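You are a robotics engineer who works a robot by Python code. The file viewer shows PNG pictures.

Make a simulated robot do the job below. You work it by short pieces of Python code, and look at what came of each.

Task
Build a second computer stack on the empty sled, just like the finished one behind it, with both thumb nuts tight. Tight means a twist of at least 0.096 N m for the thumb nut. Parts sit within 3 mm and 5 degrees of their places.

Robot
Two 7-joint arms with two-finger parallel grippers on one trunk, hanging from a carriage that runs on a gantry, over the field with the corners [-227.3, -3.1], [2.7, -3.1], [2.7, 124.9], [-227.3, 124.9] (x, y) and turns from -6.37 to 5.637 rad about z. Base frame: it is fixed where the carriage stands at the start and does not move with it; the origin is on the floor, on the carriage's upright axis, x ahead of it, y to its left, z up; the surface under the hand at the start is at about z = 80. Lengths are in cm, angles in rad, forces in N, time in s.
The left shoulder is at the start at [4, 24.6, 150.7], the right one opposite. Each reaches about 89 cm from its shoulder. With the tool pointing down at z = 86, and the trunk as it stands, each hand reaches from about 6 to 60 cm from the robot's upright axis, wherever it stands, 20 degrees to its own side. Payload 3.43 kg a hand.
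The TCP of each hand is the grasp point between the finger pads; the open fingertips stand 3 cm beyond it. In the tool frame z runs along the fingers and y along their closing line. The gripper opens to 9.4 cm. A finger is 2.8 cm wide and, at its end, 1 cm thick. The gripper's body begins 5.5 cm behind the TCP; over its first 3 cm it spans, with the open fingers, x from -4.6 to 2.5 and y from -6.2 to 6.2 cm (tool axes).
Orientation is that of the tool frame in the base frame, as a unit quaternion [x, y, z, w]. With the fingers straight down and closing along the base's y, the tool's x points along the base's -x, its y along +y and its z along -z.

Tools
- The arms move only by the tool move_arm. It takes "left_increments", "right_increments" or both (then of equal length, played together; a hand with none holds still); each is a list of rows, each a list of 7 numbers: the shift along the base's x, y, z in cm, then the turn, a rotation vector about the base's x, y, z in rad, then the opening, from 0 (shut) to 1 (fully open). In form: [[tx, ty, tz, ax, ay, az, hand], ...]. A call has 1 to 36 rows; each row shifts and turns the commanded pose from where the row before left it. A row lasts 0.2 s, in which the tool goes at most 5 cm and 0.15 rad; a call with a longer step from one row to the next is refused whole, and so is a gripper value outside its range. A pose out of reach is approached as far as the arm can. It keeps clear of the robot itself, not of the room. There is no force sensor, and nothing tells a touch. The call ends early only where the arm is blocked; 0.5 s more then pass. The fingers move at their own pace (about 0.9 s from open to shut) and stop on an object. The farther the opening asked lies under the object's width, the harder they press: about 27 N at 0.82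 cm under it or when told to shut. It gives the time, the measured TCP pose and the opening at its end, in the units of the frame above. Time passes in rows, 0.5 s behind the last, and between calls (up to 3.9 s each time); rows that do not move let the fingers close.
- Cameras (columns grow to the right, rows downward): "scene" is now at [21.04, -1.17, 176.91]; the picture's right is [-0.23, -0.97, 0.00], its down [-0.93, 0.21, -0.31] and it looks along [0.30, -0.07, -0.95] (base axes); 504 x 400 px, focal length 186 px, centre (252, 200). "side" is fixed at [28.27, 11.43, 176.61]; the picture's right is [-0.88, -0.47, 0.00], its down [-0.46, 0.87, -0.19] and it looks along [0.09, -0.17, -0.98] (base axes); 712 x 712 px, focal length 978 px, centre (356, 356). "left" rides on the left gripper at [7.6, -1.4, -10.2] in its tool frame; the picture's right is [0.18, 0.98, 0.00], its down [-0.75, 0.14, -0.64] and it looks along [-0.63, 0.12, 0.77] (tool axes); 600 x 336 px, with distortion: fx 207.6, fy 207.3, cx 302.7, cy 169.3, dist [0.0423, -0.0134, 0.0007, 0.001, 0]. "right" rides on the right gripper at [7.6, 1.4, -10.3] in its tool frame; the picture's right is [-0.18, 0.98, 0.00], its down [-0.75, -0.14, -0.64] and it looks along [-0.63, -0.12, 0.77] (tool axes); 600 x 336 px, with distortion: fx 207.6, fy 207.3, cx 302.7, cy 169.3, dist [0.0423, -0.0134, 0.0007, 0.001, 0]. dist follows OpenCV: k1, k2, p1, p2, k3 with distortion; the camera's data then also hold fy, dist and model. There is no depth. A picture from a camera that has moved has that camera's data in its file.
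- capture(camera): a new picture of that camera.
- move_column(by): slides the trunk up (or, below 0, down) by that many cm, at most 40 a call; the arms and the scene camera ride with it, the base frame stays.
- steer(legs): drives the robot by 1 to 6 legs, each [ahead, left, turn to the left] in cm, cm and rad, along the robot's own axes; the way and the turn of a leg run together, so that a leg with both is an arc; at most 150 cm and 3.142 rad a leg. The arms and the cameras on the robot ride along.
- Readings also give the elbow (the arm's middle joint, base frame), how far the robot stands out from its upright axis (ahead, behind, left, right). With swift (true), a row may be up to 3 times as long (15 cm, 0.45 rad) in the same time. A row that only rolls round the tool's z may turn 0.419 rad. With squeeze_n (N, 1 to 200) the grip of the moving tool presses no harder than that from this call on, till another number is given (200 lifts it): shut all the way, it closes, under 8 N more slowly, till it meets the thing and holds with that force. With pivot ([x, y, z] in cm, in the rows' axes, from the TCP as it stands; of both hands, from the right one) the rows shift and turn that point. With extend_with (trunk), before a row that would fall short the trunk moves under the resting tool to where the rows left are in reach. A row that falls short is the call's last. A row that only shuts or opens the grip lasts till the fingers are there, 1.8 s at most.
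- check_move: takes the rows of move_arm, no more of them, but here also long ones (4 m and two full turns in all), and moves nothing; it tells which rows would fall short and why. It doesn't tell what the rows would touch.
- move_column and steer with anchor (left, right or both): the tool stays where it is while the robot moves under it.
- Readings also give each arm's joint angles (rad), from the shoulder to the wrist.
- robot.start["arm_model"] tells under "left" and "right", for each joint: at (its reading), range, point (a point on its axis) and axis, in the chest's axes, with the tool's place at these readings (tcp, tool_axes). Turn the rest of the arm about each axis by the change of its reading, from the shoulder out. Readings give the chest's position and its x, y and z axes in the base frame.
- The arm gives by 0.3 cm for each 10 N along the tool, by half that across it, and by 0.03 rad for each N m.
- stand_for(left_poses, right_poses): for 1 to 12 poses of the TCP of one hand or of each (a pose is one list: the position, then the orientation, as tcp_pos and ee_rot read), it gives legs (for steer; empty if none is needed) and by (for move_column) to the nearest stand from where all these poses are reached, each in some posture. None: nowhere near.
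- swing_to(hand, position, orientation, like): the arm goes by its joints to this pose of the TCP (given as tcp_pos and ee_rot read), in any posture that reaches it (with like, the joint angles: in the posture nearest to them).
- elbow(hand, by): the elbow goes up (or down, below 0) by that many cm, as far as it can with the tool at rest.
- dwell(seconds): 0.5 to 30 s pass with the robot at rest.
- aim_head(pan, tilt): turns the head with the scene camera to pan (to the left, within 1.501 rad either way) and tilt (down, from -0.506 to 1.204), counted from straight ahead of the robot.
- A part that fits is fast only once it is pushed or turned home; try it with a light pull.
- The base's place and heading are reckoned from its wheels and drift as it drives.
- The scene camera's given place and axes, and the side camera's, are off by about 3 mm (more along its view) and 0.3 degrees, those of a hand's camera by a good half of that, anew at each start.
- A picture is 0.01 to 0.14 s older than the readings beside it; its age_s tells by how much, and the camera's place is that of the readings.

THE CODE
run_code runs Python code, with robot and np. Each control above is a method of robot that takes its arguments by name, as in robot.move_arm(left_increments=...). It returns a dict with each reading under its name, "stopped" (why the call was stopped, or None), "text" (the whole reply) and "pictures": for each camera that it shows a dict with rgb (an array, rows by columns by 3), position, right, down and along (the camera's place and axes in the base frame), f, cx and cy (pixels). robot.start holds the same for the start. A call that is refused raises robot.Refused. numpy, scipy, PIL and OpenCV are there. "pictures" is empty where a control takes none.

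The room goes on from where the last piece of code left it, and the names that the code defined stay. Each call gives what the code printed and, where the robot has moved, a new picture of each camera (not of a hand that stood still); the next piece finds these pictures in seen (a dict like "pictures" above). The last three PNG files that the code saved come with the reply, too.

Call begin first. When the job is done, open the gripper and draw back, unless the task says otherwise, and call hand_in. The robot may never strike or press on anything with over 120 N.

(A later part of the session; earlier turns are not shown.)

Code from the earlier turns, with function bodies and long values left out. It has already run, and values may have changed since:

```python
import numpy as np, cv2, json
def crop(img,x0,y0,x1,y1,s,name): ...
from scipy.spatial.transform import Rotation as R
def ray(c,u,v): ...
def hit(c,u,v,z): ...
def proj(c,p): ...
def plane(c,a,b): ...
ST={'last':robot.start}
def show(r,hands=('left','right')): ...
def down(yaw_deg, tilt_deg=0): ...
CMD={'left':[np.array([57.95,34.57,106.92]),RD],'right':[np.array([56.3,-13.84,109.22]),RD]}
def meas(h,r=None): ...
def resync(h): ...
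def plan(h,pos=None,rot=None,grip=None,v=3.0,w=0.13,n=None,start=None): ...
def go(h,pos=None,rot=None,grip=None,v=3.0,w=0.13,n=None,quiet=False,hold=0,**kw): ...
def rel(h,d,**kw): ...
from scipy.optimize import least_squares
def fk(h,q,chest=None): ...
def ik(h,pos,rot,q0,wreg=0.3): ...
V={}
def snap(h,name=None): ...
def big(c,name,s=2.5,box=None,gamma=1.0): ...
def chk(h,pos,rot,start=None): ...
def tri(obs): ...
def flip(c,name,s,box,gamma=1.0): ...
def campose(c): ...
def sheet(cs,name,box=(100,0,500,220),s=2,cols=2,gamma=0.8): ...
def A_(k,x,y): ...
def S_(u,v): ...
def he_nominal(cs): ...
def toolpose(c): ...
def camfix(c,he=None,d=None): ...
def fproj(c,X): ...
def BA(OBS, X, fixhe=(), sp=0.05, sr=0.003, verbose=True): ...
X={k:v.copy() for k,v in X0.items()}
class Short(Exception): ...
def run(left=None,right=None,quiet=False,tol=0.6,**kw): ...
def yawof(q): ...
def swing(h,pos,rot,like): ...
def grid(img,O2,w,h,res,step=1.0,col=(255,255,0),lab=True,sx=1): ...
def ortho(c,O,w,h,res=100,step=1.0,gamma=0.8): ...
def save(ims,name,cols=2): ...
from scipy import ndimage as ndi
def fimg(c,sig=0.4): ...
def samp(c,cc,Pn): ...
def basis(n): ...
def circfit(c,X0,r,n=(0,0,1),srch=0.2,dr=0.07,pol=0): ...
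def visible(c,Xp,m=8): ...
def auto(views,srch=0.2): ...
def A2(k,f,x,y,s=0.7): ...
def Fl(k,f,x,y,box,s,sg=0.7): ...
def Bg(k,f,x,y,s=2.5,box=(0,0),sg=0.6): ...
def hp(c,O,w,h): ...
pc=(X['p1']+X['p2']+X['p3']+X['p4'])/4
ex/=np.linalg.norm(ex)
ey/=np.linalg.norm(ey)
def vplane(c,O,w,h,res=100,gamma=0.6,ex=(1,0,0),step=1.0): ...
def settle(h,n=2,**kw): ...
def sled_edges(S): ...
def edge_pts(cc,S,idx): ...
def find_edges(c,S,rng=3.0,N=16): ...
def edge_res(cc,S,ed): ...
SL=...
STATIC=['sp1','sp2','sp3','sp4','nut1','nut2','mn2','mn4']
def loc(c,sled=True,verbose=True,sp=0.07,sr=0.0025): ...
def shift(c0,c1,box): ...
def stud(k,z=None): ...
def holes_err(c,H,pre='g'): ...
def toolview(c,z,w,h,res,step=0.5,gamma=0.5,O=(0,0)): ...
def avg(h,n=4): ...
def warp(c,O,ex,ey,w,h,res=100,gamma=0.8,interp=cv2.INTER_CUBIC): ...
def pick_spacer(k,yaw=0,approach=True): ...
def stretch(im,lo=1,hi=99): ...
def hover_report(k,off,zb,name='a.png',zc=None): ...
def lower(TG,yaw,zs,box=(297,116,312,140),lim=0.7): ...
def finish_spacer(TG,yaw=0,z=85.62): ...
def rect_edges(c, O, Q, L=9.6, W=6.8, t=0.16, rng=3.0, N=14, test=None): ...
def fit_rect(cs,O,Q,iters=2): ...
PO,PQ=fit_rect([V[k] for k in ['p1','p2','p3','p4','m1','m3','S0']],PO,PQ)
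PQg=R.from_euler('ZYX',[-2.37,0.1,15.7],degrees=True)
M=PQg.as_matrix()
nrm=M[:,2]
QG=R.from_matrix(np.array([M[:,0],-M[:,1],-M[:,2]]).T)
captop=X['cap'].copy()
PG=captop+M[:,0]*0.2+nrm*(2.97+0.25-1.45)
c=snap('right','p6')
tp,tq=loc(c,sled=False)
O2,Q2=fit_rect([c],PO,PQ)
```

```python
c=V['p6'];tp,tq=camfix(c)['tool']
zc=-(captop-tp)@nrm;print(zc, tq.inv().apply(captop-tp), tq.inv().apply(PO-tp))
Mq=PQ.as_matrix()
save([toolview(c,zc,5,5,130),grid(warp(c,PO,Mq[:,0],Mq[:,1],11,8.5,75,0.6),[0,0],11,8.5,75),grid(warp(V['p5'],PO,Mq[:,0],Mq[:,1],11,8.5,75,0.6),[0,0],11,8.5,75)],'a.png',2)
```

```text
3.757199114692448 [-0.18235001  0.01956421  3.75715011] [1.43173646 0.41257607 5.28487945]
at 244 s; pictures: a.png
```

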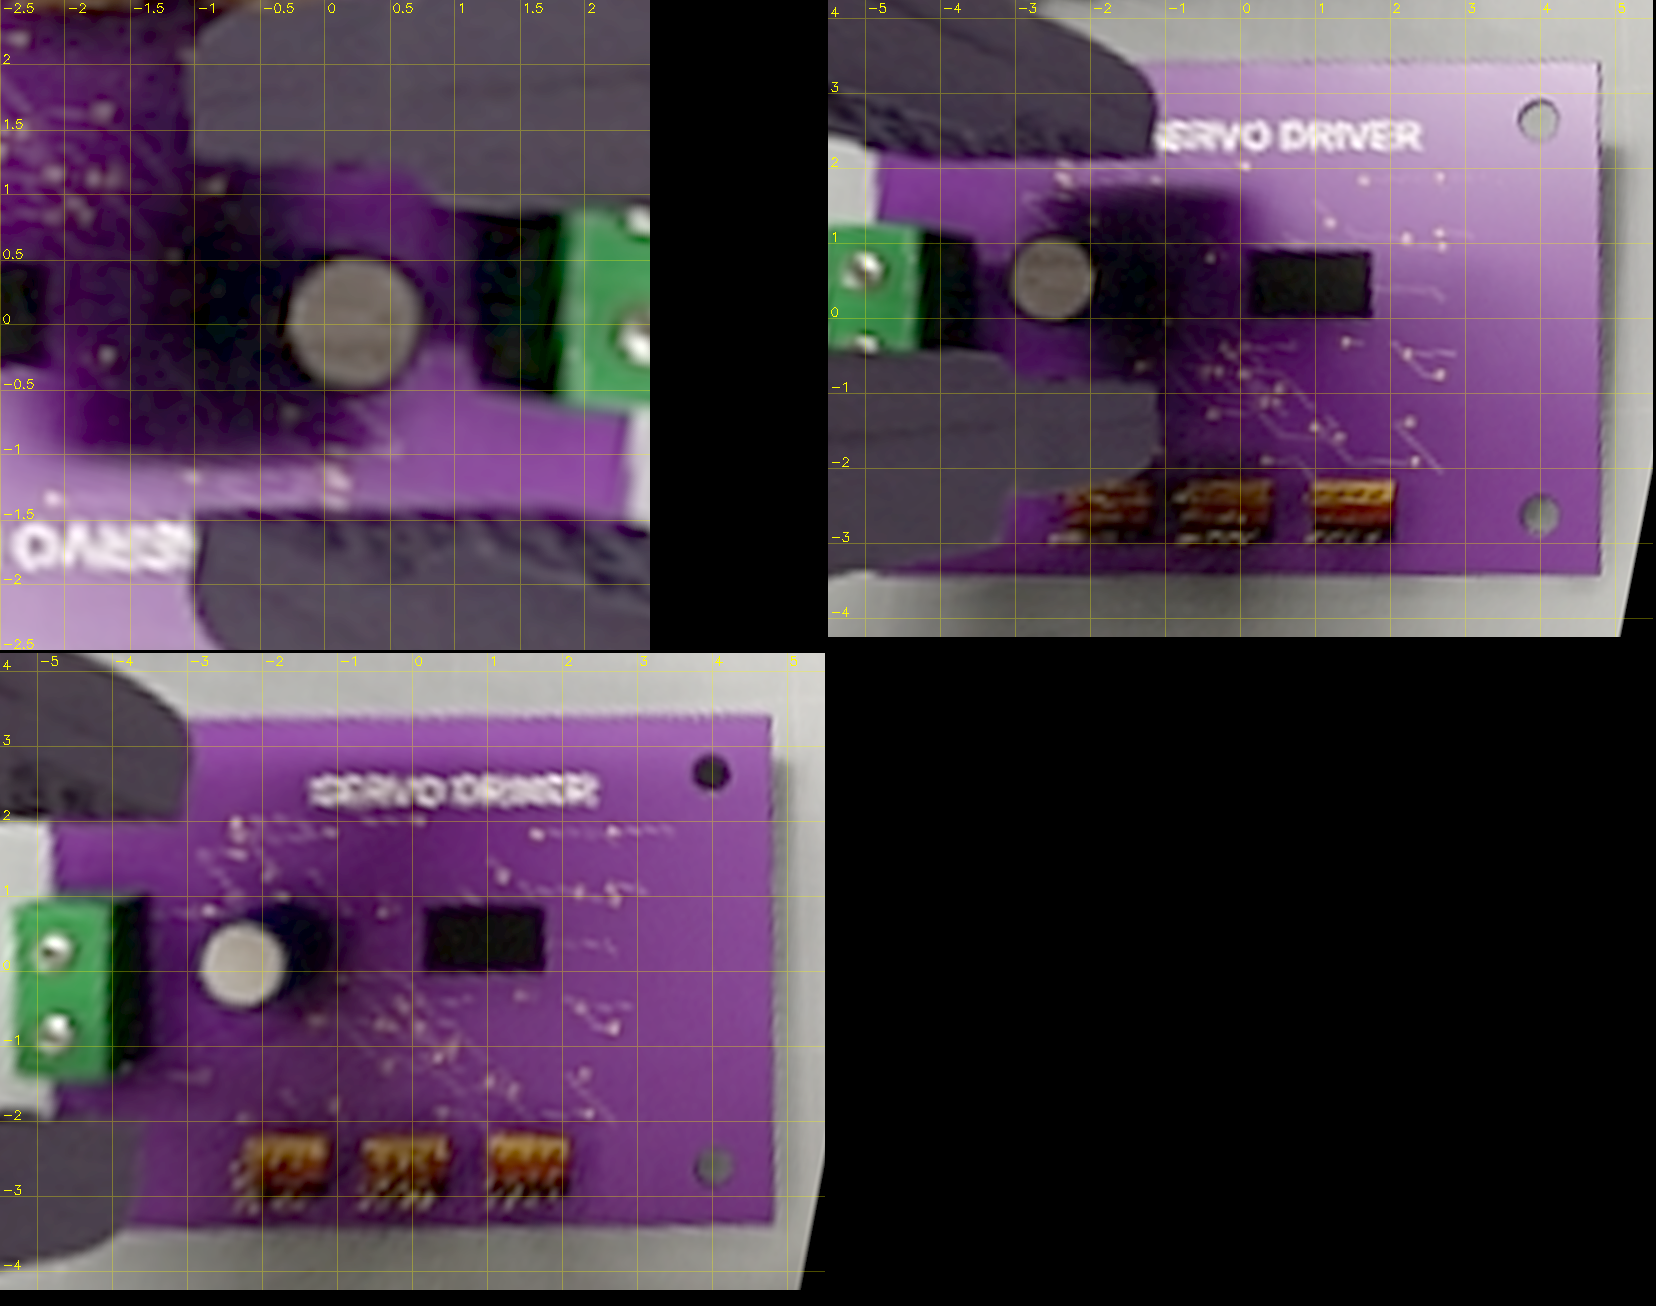

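```python
go('right',PG-nrm*0.05,QG,v=0.4,hold=1);c0=snap('right','p7')
go('right',grip=0.0,n=1,squeeze_n=25);settle('right',1);c1=snap('right','p8')
pb=[(255,25,300,70),(315,20,355,90),(280,85,320,115)]
print([shift(c0,c1,b) for b in pb])
if ST['last']['right_width']>0.6:
    rel('right',[0,0,0.4],v=0.15,hold=2);c2=snap('right','p9');print([shift(c1,c2,b) for b in pb])
else: c2=c1
sheet([c0,c1,c2],'a.png',(200,0,400,200),3,cols=3)
```

```text
right t=245.5 cmd=[ 46.93 -20.33  84.21] err=[ 0.03 -0.02 -0.06] rerr=[ 0.003 -0.    -0.001] w=2.36 el=[15.65, -21.35, 112.89] j=[0.265, 0.087, 0.34, 1.056, -1.056, -1.276, -2.424] chz=144.74
right t=246.5 cmd=[ 46.93 -20.33  84.21] err=[-0.02  0.03 -0.05] rerr=[ 0.003 -0.002 -0.001] w=1.09 el=[15.57, -21.62, 113.13] j=[0.264, 0.086, 0.34, 1.059, -1.056, -1.276, -2.423] chz=144.74
[array([-1.14, -0.79,  0.98]), array([ 0.81, -0.75,  0.88]), array([ 0.55, -0.75,  0.92])]
right t=247.9 cmd=[ 46.93 -20.33  84.61] err=[-0.11  0.13 -0.06] rerr=[ 0.003 -0.    -0.001] w=1.09 el=[15.39, -21.31, 112.93] j=[0.264, 0.079, 0.351, 1.072, -1.075, -1.292, -2.41] chz=144.74
[array([ 0.06, -0.12,  0.98]), array([ 0.1 , -0.17,  0.86]), array([-0.02, -0.01,  0.98])]
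at 248 s; pictures: scene, right, side, a.png
```

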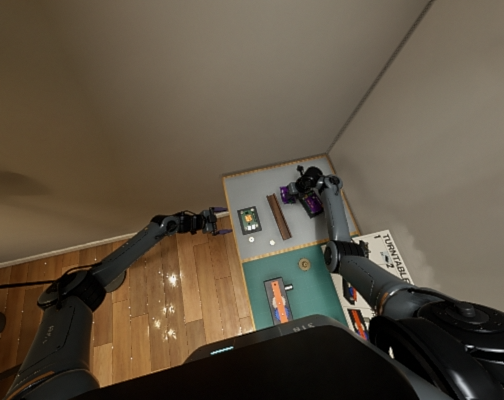

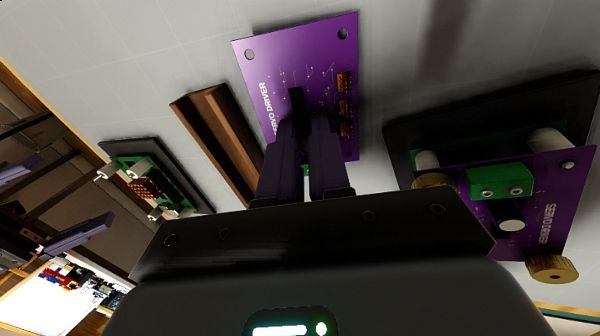

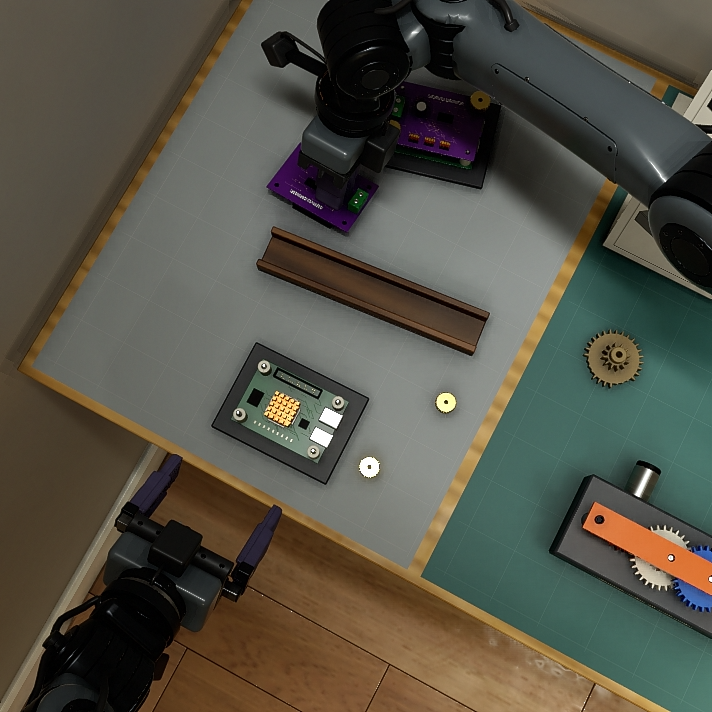

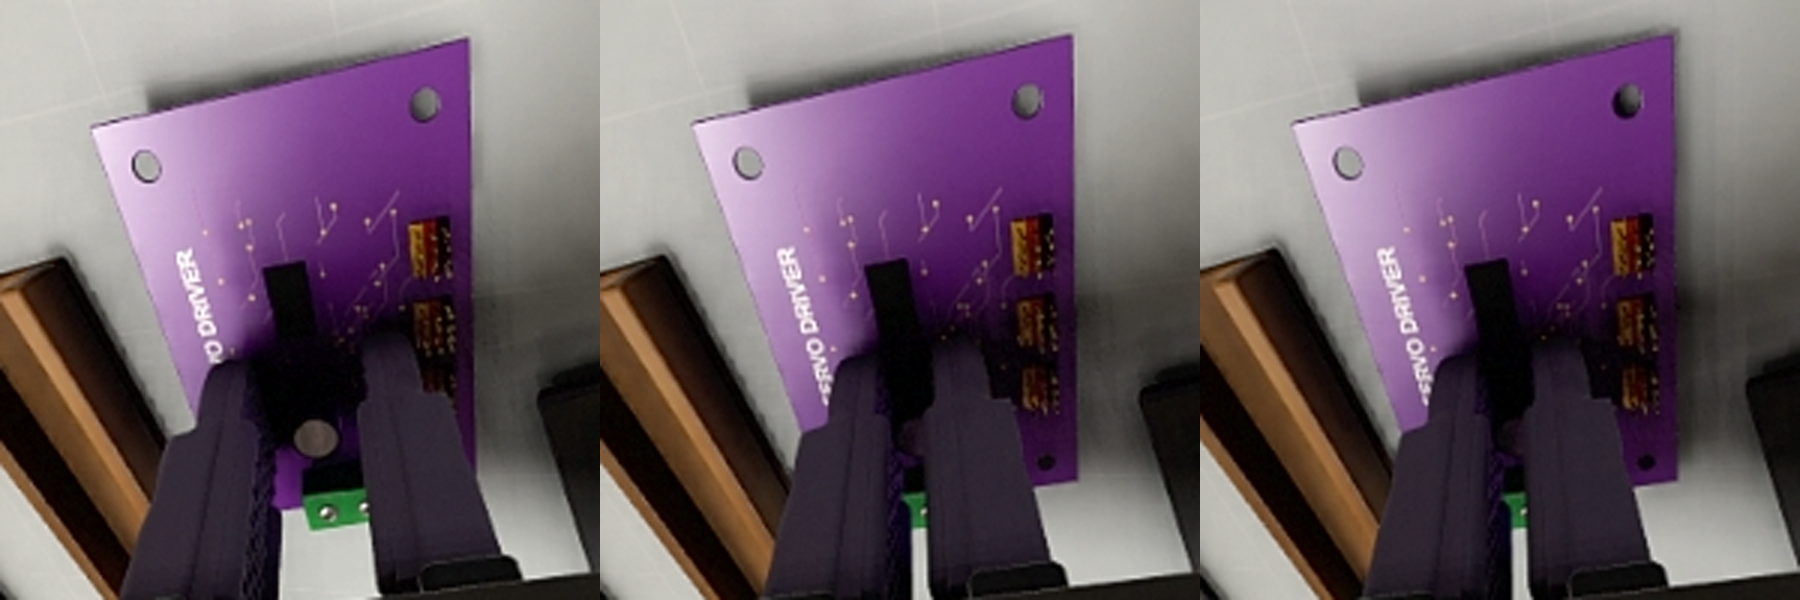

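```python
c1=V['p8']
rel('right',[0,0,1.6],v=0.3,hold=1);c2=snap('right');print([shift(c1,c2,b) for b in pb])
go('right',[46.9,-19.5,87.2],down(177.6),v=0.3,w=0.04,hold=1);c2=snap('right');print([shift(c1,c2,b) for b in pb])
rel('right',[0,0,1.6],v=0.3,hold=1);c2=snap('right','p10');print([shift(c1,c2,b) for b in pb])
```

```text
right t=249.5 cmd=[ 46.93 -20.33  86.21] err=[-0.    0.13 -0.07] rerr=[ 0.003 -0.    -0.001] w=1.09 el=[15.72, -19.82, 112.75] j=[0.269, 0.031, 0.433, 1.126, -1.133, -1.379, -2.403] chz=144.72
[array([14.99, -3.65,  0.89]), array([ 0.04, -0.22,  0.6 ]), array([ 0.01, -0.  ,  0.98])]
right t=251.2 cmd=[ 46.9 -19.5  87.2] err=[ 0.    0.15 -0.02] rerr=[-0.002  0.    -0.002] w=1.09 el=[13.72, -21.69, 112.28] j=[0.202, 0.115, 0.079, 1.285, -0.925, -1.449, -2.278] chz=144.72
[array([-0.02, -0.08,  0.92]), array([-0.09, -0.26,  0.64]), array([ 0.01, -0.15,  0.91])]
right t=252.7 cmd=[ 46.9 -19.5  88.8] err=[ 0.03  0.12 -0.07] rerr=[-0.  0. -0.] w=1.09 el=[13.61, -20.64, 112.38] j=[0.201, 0.075, 0.143, 1.33, -0.979, -1.515, -2.278] chz=144.72
[array([ 0.83, -0.14,  0.89]), array([ 0.03, -0.19,  0.7 ]), array([ 0.06, -0.17,  0.9 ])]
at 253 s; pictures: scene, right, side
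```

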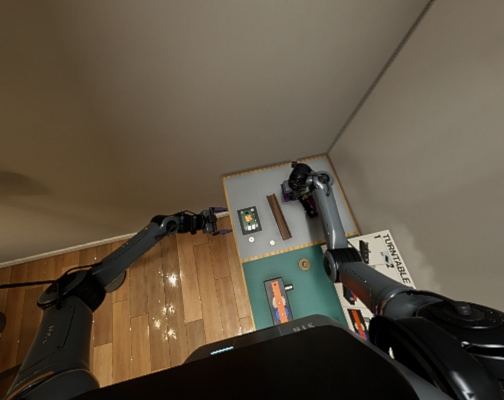

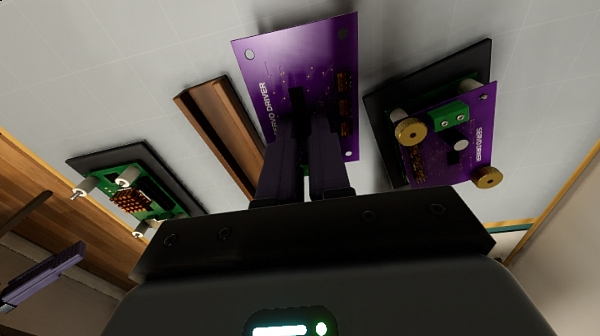

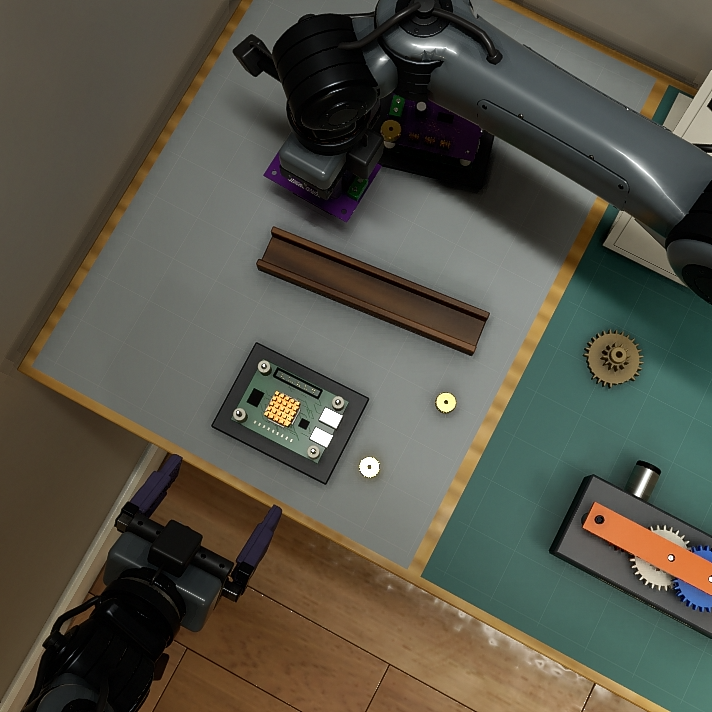

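```python
go('right',[44,-11.5,88.8],down(177.6),v=1.0,quiet=True)
go('right',[44,-11.5,88.8],down(90),w=0.08,quiet=True);c2=snap('right');print([shift(c1,c2,b) for b in pb])
go('right',[44,-11.5,88.8],down(1.3),w=0.08);c2=snap('right','p11');print([shift(c1,c2,b) for b in pb])
go('right',[42,-8,90.4],down(1.3),v=0.7,quiet=True)
go('left',[40.2,13,86.5],down(271.5,50),quiet=True)
go('right',[41.6,1.9,90.4],down(1.3),v=1.0,hold=1);c=avg('right');V['p12']=c;l=avg('left');V['p12l']=l;print([shift(c1,c,b) for b in pb])
loc(c)
save([vplane(l,[40.14,5.7,85],13,7,100,step=1)],'a.png',1)
save([toolview(V['p11'],3.2,11,8.5,110,step=.4,O=(-1.4,0.4))],'b.png',1)
```

```text
[None, array([ 0.08, -0.14,  0.61]), array([-0.11, -0.2 ,  0.73])]
right t=263.7 cmd=[ 44.  -11.5  88.8] err=[0.02 0.01 0.02] rerr=[0.002 0.002 0.007] w=1.09 el=[9.48, -16.16, 111.23] j=[0.066, -0.023, -0.251, 1.494, 0.581, -1.562, -0.356] chz=144.78
[None, array([0.04, 0.08, 0.66]), array([-0.06, -0.21,  0.74])]
right t=268.6 cmd=[41.6  1.9 90.4] err=[-0.05  0.14  0.01] rerr=[-0.     0.002 -0.003] w=1.09 el=[10.52, -13.89, 111.37] j=[0.119, -0.059, -0.613, 1.464, 0.684, -1.602, -0.089] chz=144.78
[None, array([-0.05, -0.32,  0.54]), array([-0.02, -0.19,  0.75])]
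loc right [] 6 tcp [41.569  2.002 90.406] vs cmd [-0.031  0.102  0.006] [ 0.0001  0.0006 -0.0024] res 0.19
at 269 s; pictures: scene, right, left, side, a.png, b.png
```

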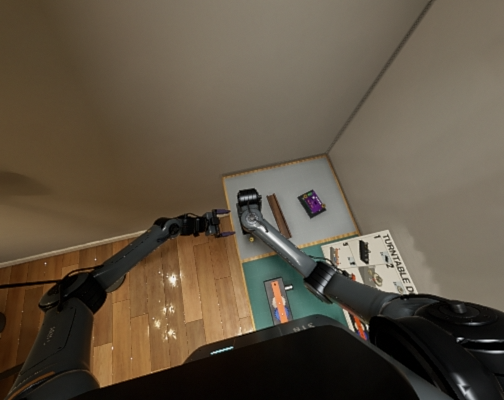

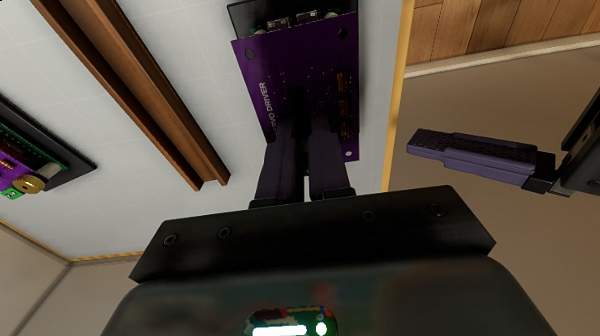

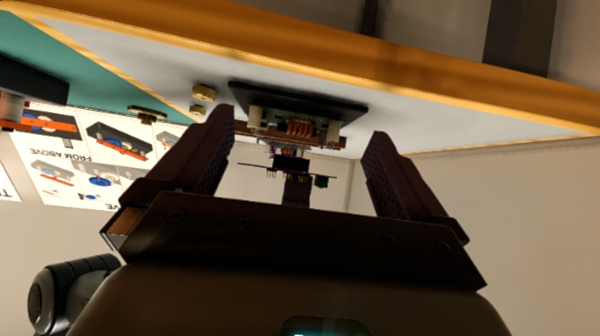

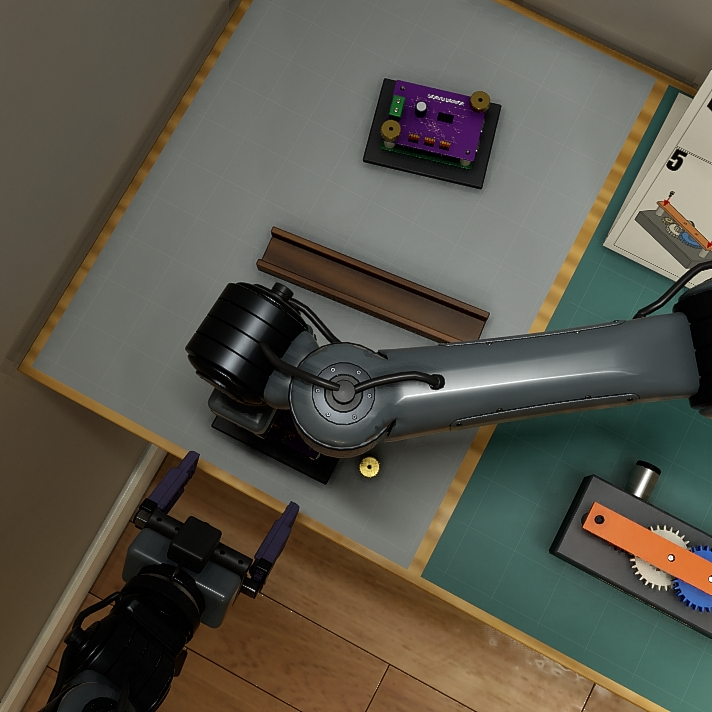

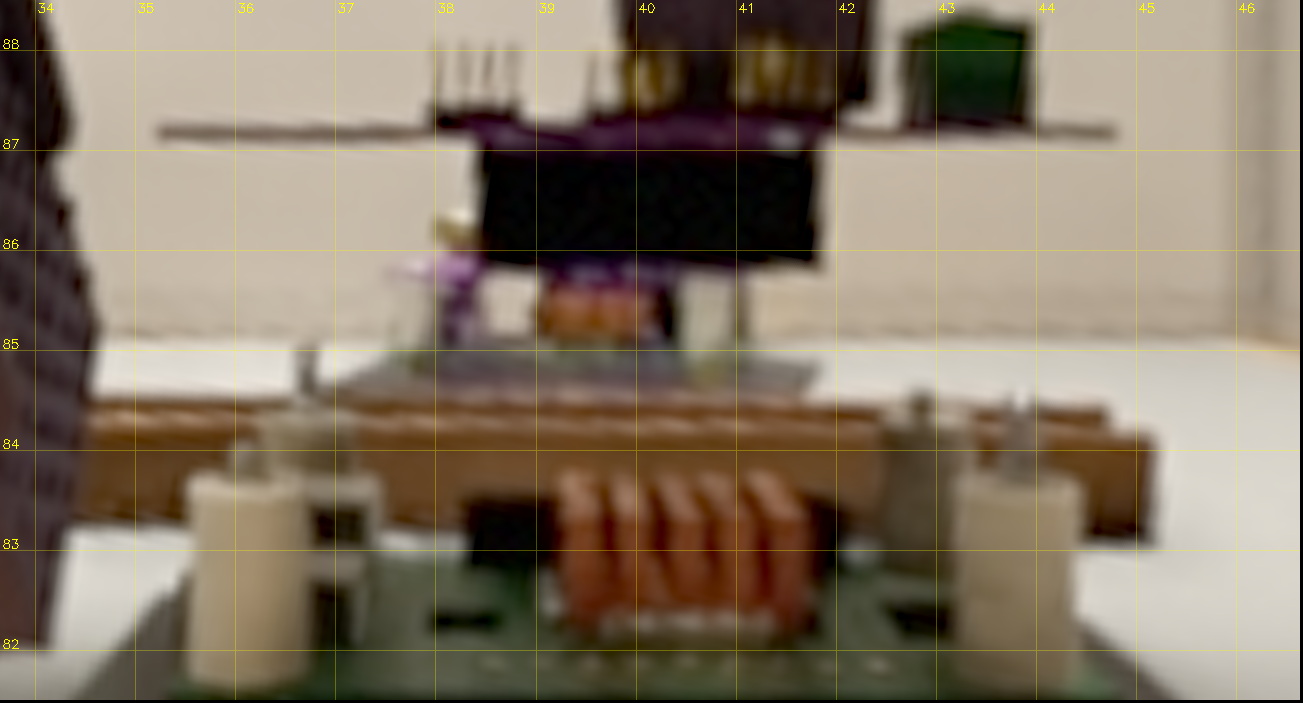

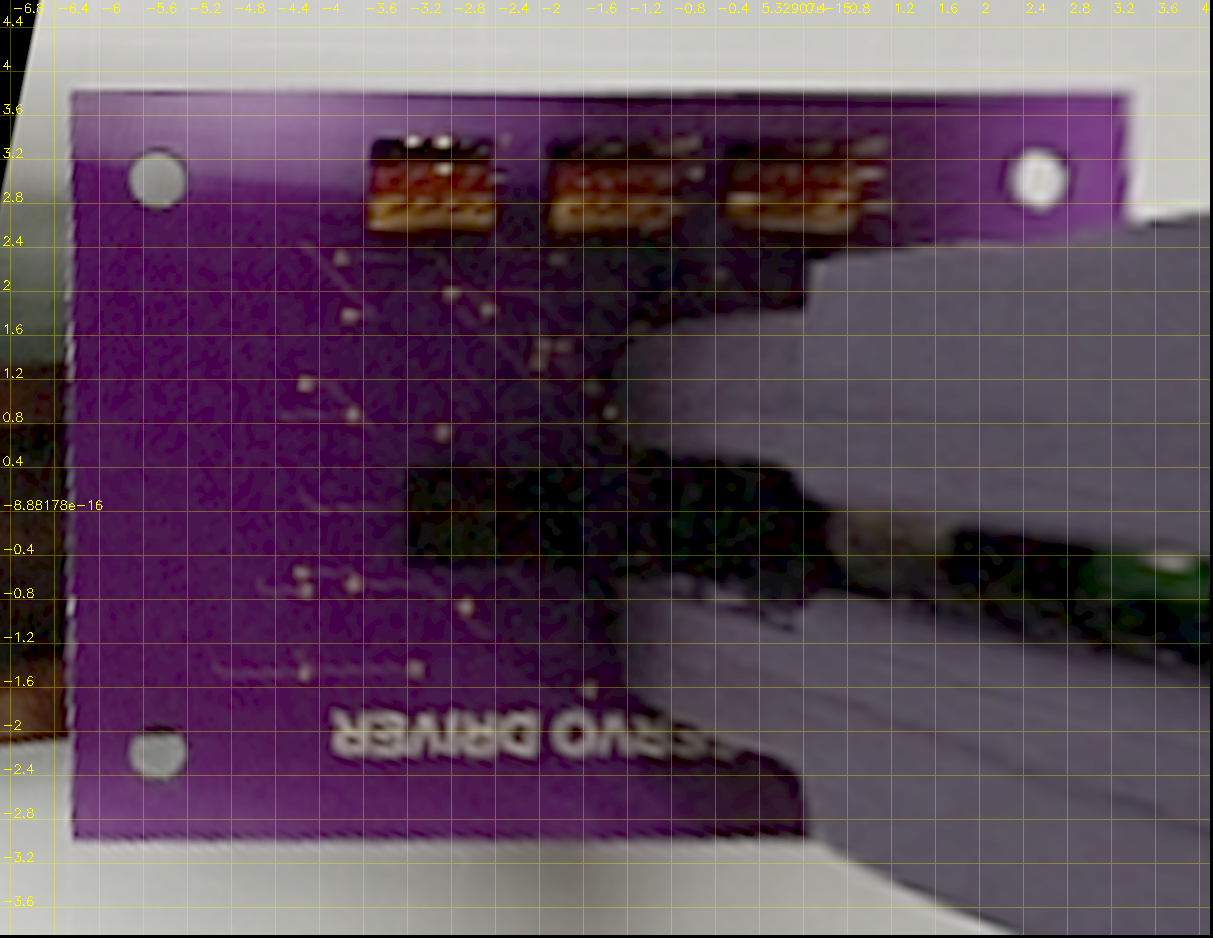

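```python
HP={'p3':np.array([5.46,3.0,3.15]),'p2':np.array([5.46,-2.2,3.15]),'p4':np.array([-2.54,3.0,3.15]),'p1':np.array([-2.54,-2.2,3.15])}
TG=np.array([41.602,1.943])-[0,0.08]
go('right',[*TG,88.1],down(1.4),v=0.4,hold=1)
c=avg('right');holes_err(c,HP,'p');l=avg('left');s=snap('side')
ed=find_edges(c,SL);print([(e[0],round(float(r),1)) for e,r in zip(ed,edge_res(camfix(c),SL,ed))])
zb=camfix(c)['tool'][0][2]-3.2
save([ortho(c,stud(3,zb),2.5,2.5,200,0.5,0.45),ortho(c,stud(2,zb),2.5,2.5,200,0.5,0.45),ortho(c,stud(4,zb),2.5,2.5,200,0.5,0.45)],'a.png',3)
save([vplane(l,[40.14,5.7,84],13,5,100,step=1)],'b.png',1)
print(zb,stud(3),stud(2),stud(4),camfix(c)['position'])
```

```text
right t=270.3 cmd=[41.6   1.86 88.1 ] err=[-0.07  0.16  0.03] rerr=[-0.     0.002 -0.004] w=1.09 el=[10.17, -12.83, 111.56] j=[0.103, -0.099, -0.559, 1.395, 0.653, -1.524, -0.106] chz=144.78
loc right [] 20 tcp [41.593  1.967 88.08 ] vs cmd [-0.009  0.104 -0.02 ] [ 0.0007  0.0007 -0.0029] res 1.13
1 hole-stud [-0.014  0.023  0.976]
2 hole-stud [-0.014  0.033  0.432]
3 hole-stud [-0.008  0.033  0.986]
4 hole-stud [-0.008  0.023  0.43 ]
[(0, 0.2), (2, -0.1), (2, -0.0), (2, 0.0), (2, 0.1), (2, 0.0), (2, -0.0), (2, -0.1), (2, -0.1), (2, -0.1), (2, -0.1), (2, -0.0), (2, -0.0), (2, -0.0), (2, 0.0), (3, -0.0), (3, 0.0), (3, 0.0), (3, 0.0), (3, -3.0)]
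84.87973160398035 [36.07517608  4.81800011 83.95      ] [36.19359238 -0.3806514  84.5       ] [44.07310149  5.00017904 84.5       ] [34.05237959  3.05785246 98.18701234]
at 270 s; pictures: scene, right, side, a.png, b.png
```

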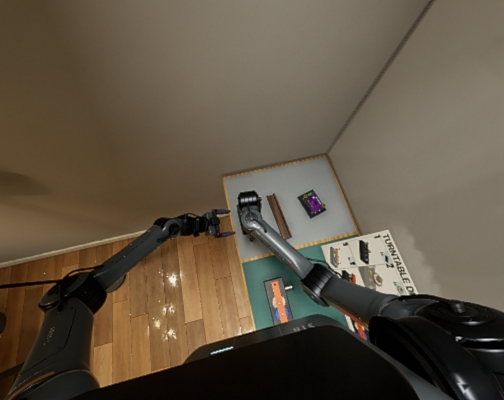

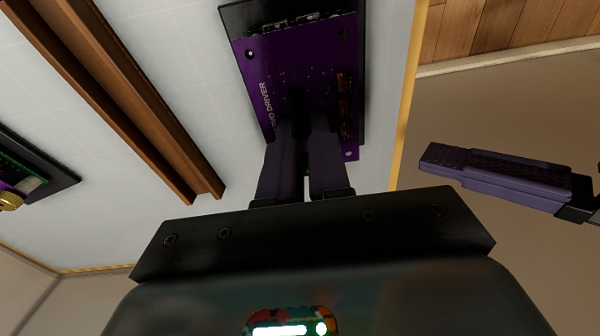

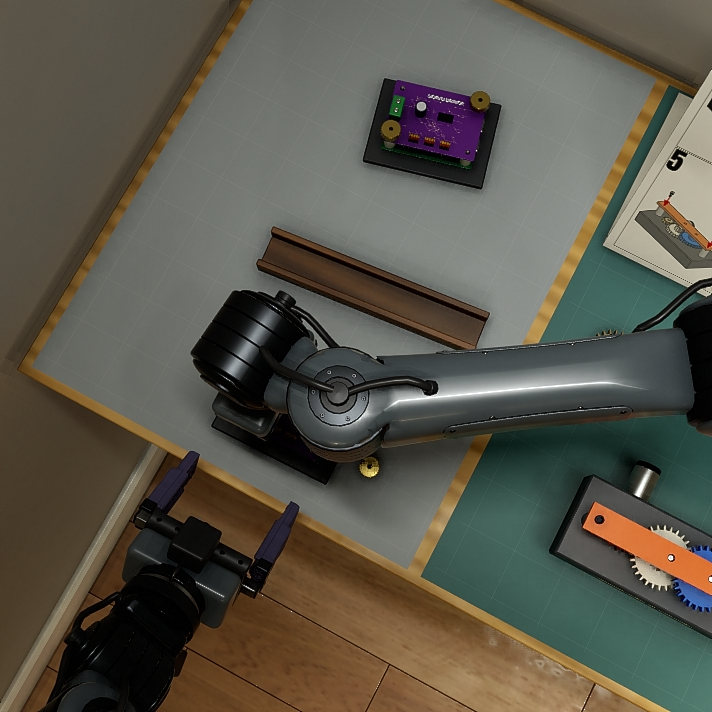

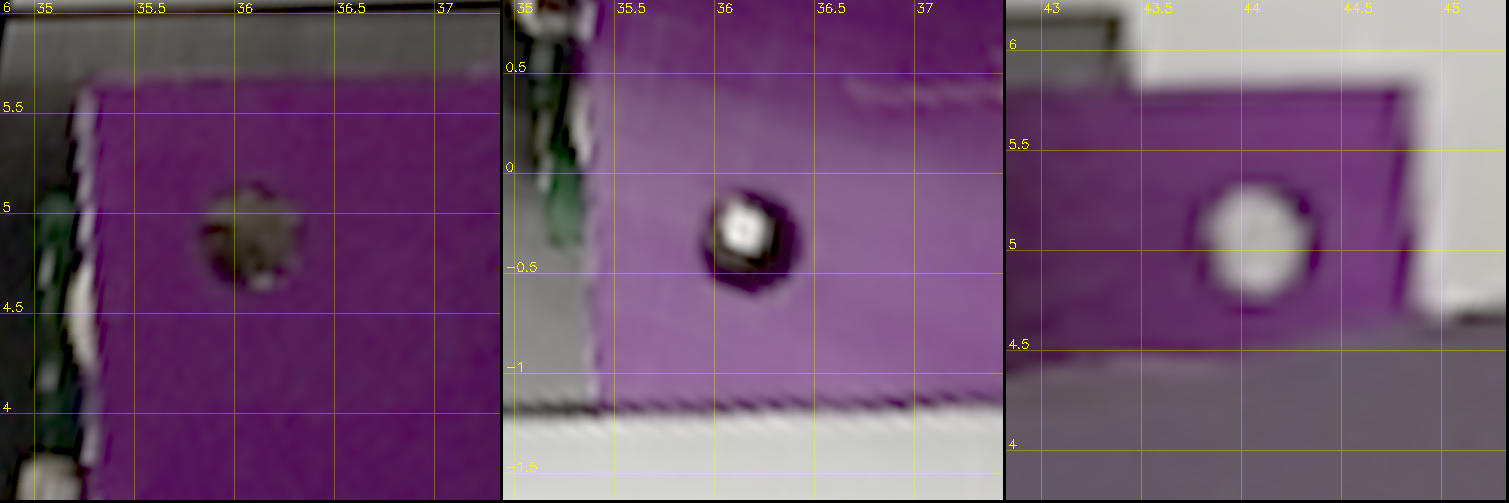

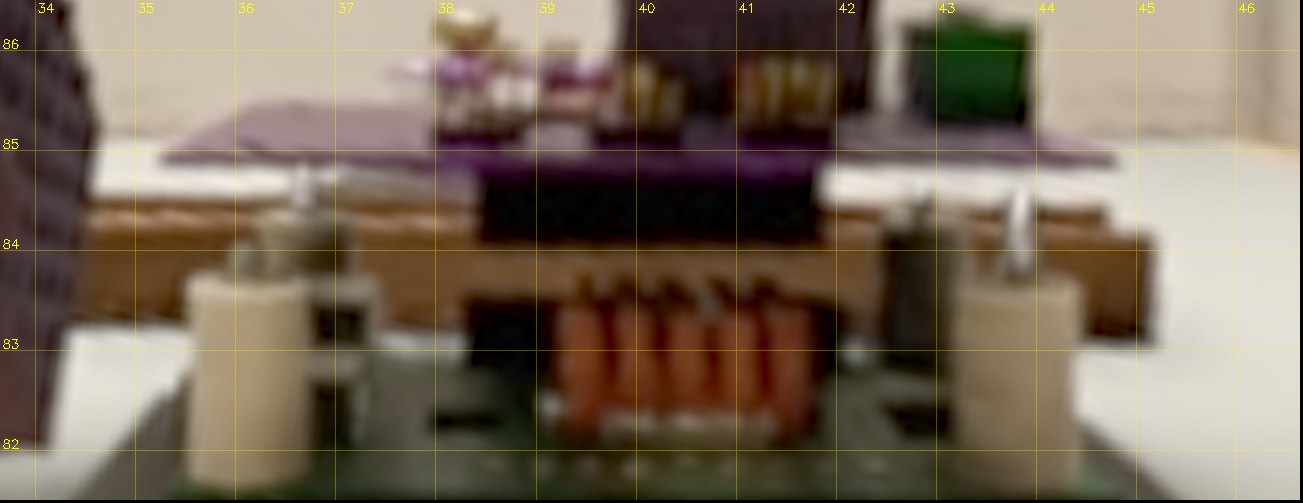

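```python
TG=TG+[0.01,-0.04]
ref=avg('right',3);pb2=[(262,60,300,112),(310,62,352,112)]
ims=[]
for z in [87.8,87.5,87.25,87.0,86.8]:
    go('right',[*TG,z],down(1.4),v=0.12,quiet=True,hold=1);c=avg('right',3);sh=[shift(ref,c,b) for b in pb2]
    tp,tq=loc(c,verbose=False);ez=tp[2]-z;print(z,round(ez,2),round(meas('right')[0][2]-z,2),sh)
    if z<87.3: ims.append(vplane(snap('left'),[40.14,5.7,83.7],12,3.4,100,step=1))
    if ez>0.25 or max(abs(s_[:2]).max() for s_ in sh if s_ is not None)>0.8: print('halt');break
save(ims,'a.png',1)
```

```text
87.8 -0.03 0.01 [array([-0.01, -0.  ,  0.99]), array([-0.03,  0.03,  0.98])]
87.5 0.02 -0.1 [array([-0.  , -0.01,  0.99]), array([-0.02,  0.01,  0.96])]
87.25 0.08 0.04 [array([ 0.  , -0.  ,  0.99]), array([0.02, 0.  , 0.96])]
87.0 0.05 0.09 [array([ 0.02, -0.01,  0.99]), array([ 0.02, -0.01,  0.98])]
86.8 0.04 0.01 [array([ 0.01, -0.02,  0.99]), array([-0.03,  0.03,  0.97])]
at 275 s; pictures: scene, right, side, a.png
```

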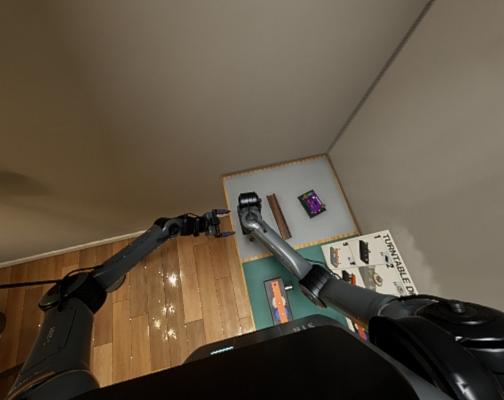

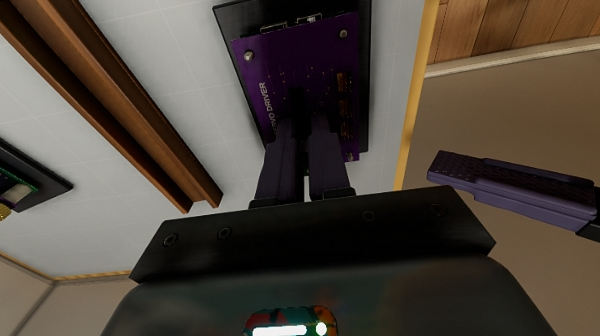

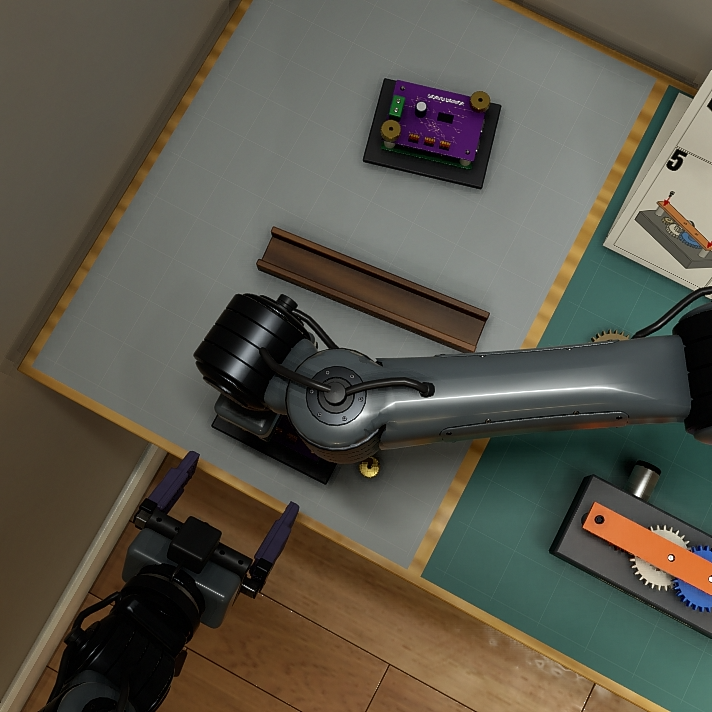

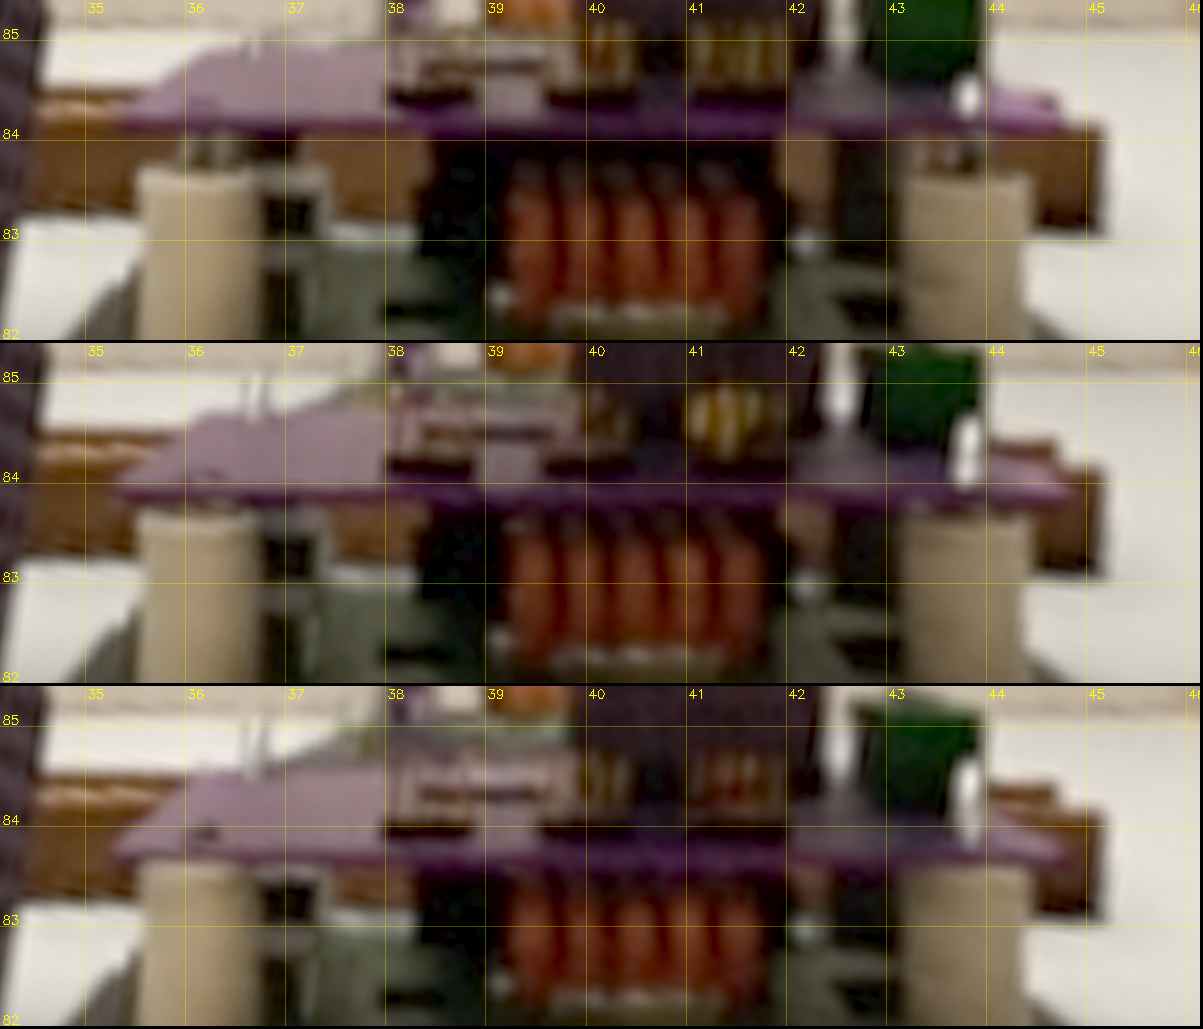

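```python
ims=[]
for z in [86.6,86.35]:
    go('right',[*TG,z],down(1.4),v=0.1,quiet=True,hold=2);c=avg('right',3);sh=[shift(ref,c,b) for b in pb2]
    tp,tq=loc(c,verbose=False);print(z,round(tp[2],2),round(meas('right')[0][2],2),sh)
    ims.append(vplane(snap('left'),[40.14,5.7,83.7],12,3.4,100,step=1))
go('right',[*TG,86.7],down(1.4),v=0.15,quiet=True)
go('right',grip=0.22,n=1)
go('right',[*TG,91],down(1.4),v=1.0)
ims.append(vplane(snap('left'),[40.14,5.7,83.7],12,3.4,100,step=1))
save(ims,'a.png',1)
```

```text
86.6 86.82 86.8 [array([-0.03,  0.03,  0.99]), array([-0.  , -0.01,  0.97])]
86.35 86.82 86.8 [array([-0.02,  0.02,  0.99]), array([-0.05, -0.01,  0.96])]
right t=279.0 cmd=[41.61  1.82 86.7 ] err=[-0.15  0.19  0.05] rerr=[ 0.    -0.002  0.002] w=2.08 el=[10.09, -12.03, 111.67] j=[0.098, -0.12, -0.527, 1.351, 0.628, -1.477, -0.115] chz=144.78
right t=280.4 cmd=[41.61  1.82 91.  ] err=[-0.06  0.12  0.17] rerr=[ 0.    -0.002  0.002] w=2.08 el=[10.42, -14.02, 111.48] j=[0.124, -0.045, -0.625, 1.489, 0.679, -1.627, -0.079] chz=144.78
at 280 s; pictures: scene, right, side, a.png
```

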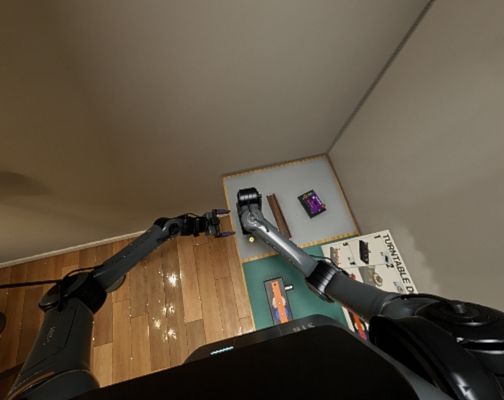

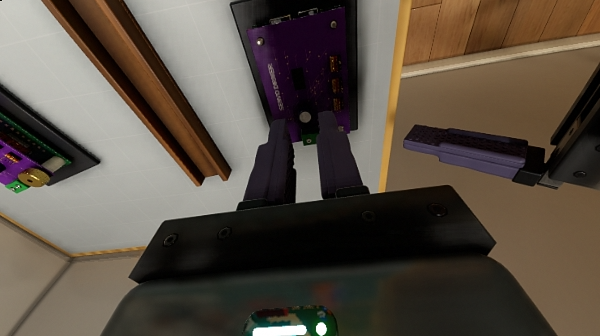

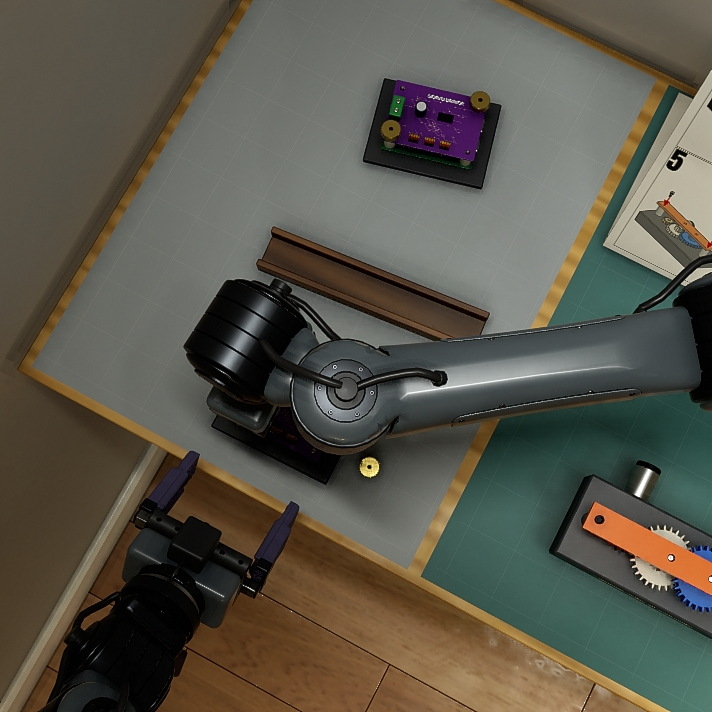

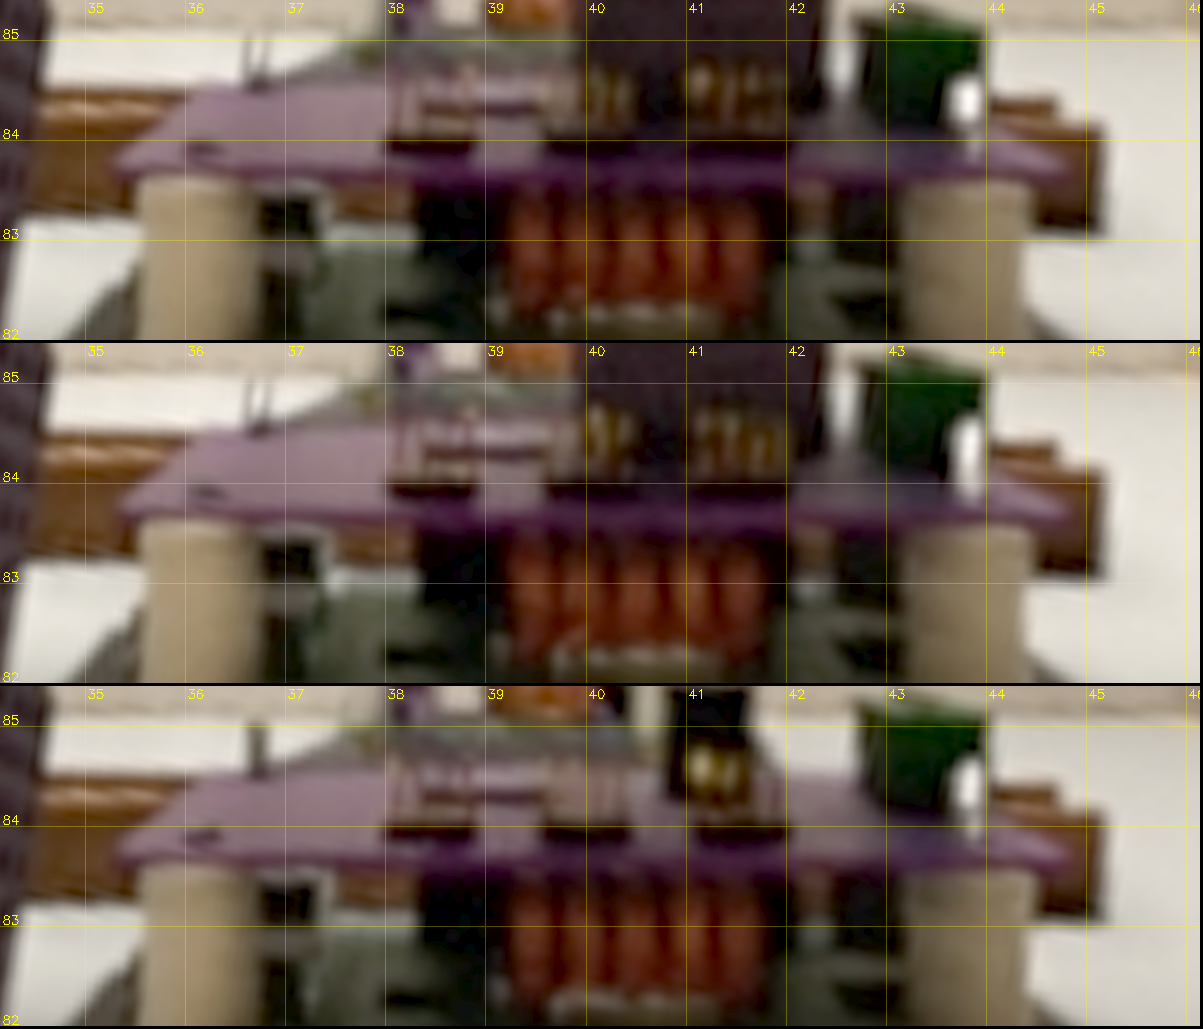

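```python
def over_nut(k,yaw=0):
    p=X[k].copy()
    go('right',[p[0],p[1],max(90,CMD['right'][0][2])],down(yaw),grip=0.36,quiet=True)
    go('right',[p[0],p[1],85.3],down(yaw),v=1,quiet=True,hold=1)
    if k in STATIC: STATIC.remove(k)
    c=avg('right');tp,tq=loc(c)
    Xf,uv,sc=circfit(c,p,1.0,srch=0.3,dr=0.08);e=Xf-(tp+tq.apply([0,0,tp[2]-p[2]]));print('nut - axis',e.round(3),sc,'by table',(p-tp).round(3))
    save([toolview(c,tp[2]-p[2],5,4,160)],'a.png',1)
    return e
go('right',[36,-6,92],down(0));s=snap('side','S2');save([ortho(s,[40.14,2.3,83.7],13,10,90)],'c.png',1)
e=over_nut('nut1')
```

```text
right t=281.7 cmd=[36. -6. 92.] err=[-0.01  0.16  0.02] rerr=[ 0.002 -0.004  0.   ] w=2.08 el=[4.03, -20.39, 110.45] j=[-0.073, 0.129, -0.562, 1.791, 0.705, -1.679, -0.129] chz=144.78
loc right [] 16 tcp [27.014 -5.658 85.289] vs cmd [ 0.007  0.067 -0.011] [ 0.0038  0.0032 -0.0007] res 1.94
nut - axis [ 0.015 -0.052 -0.   ] 0.43357435 by table [-0.007 -0.067 -3.964]
at 284 s; pictures: scene, right, side, c.png, a.png
```

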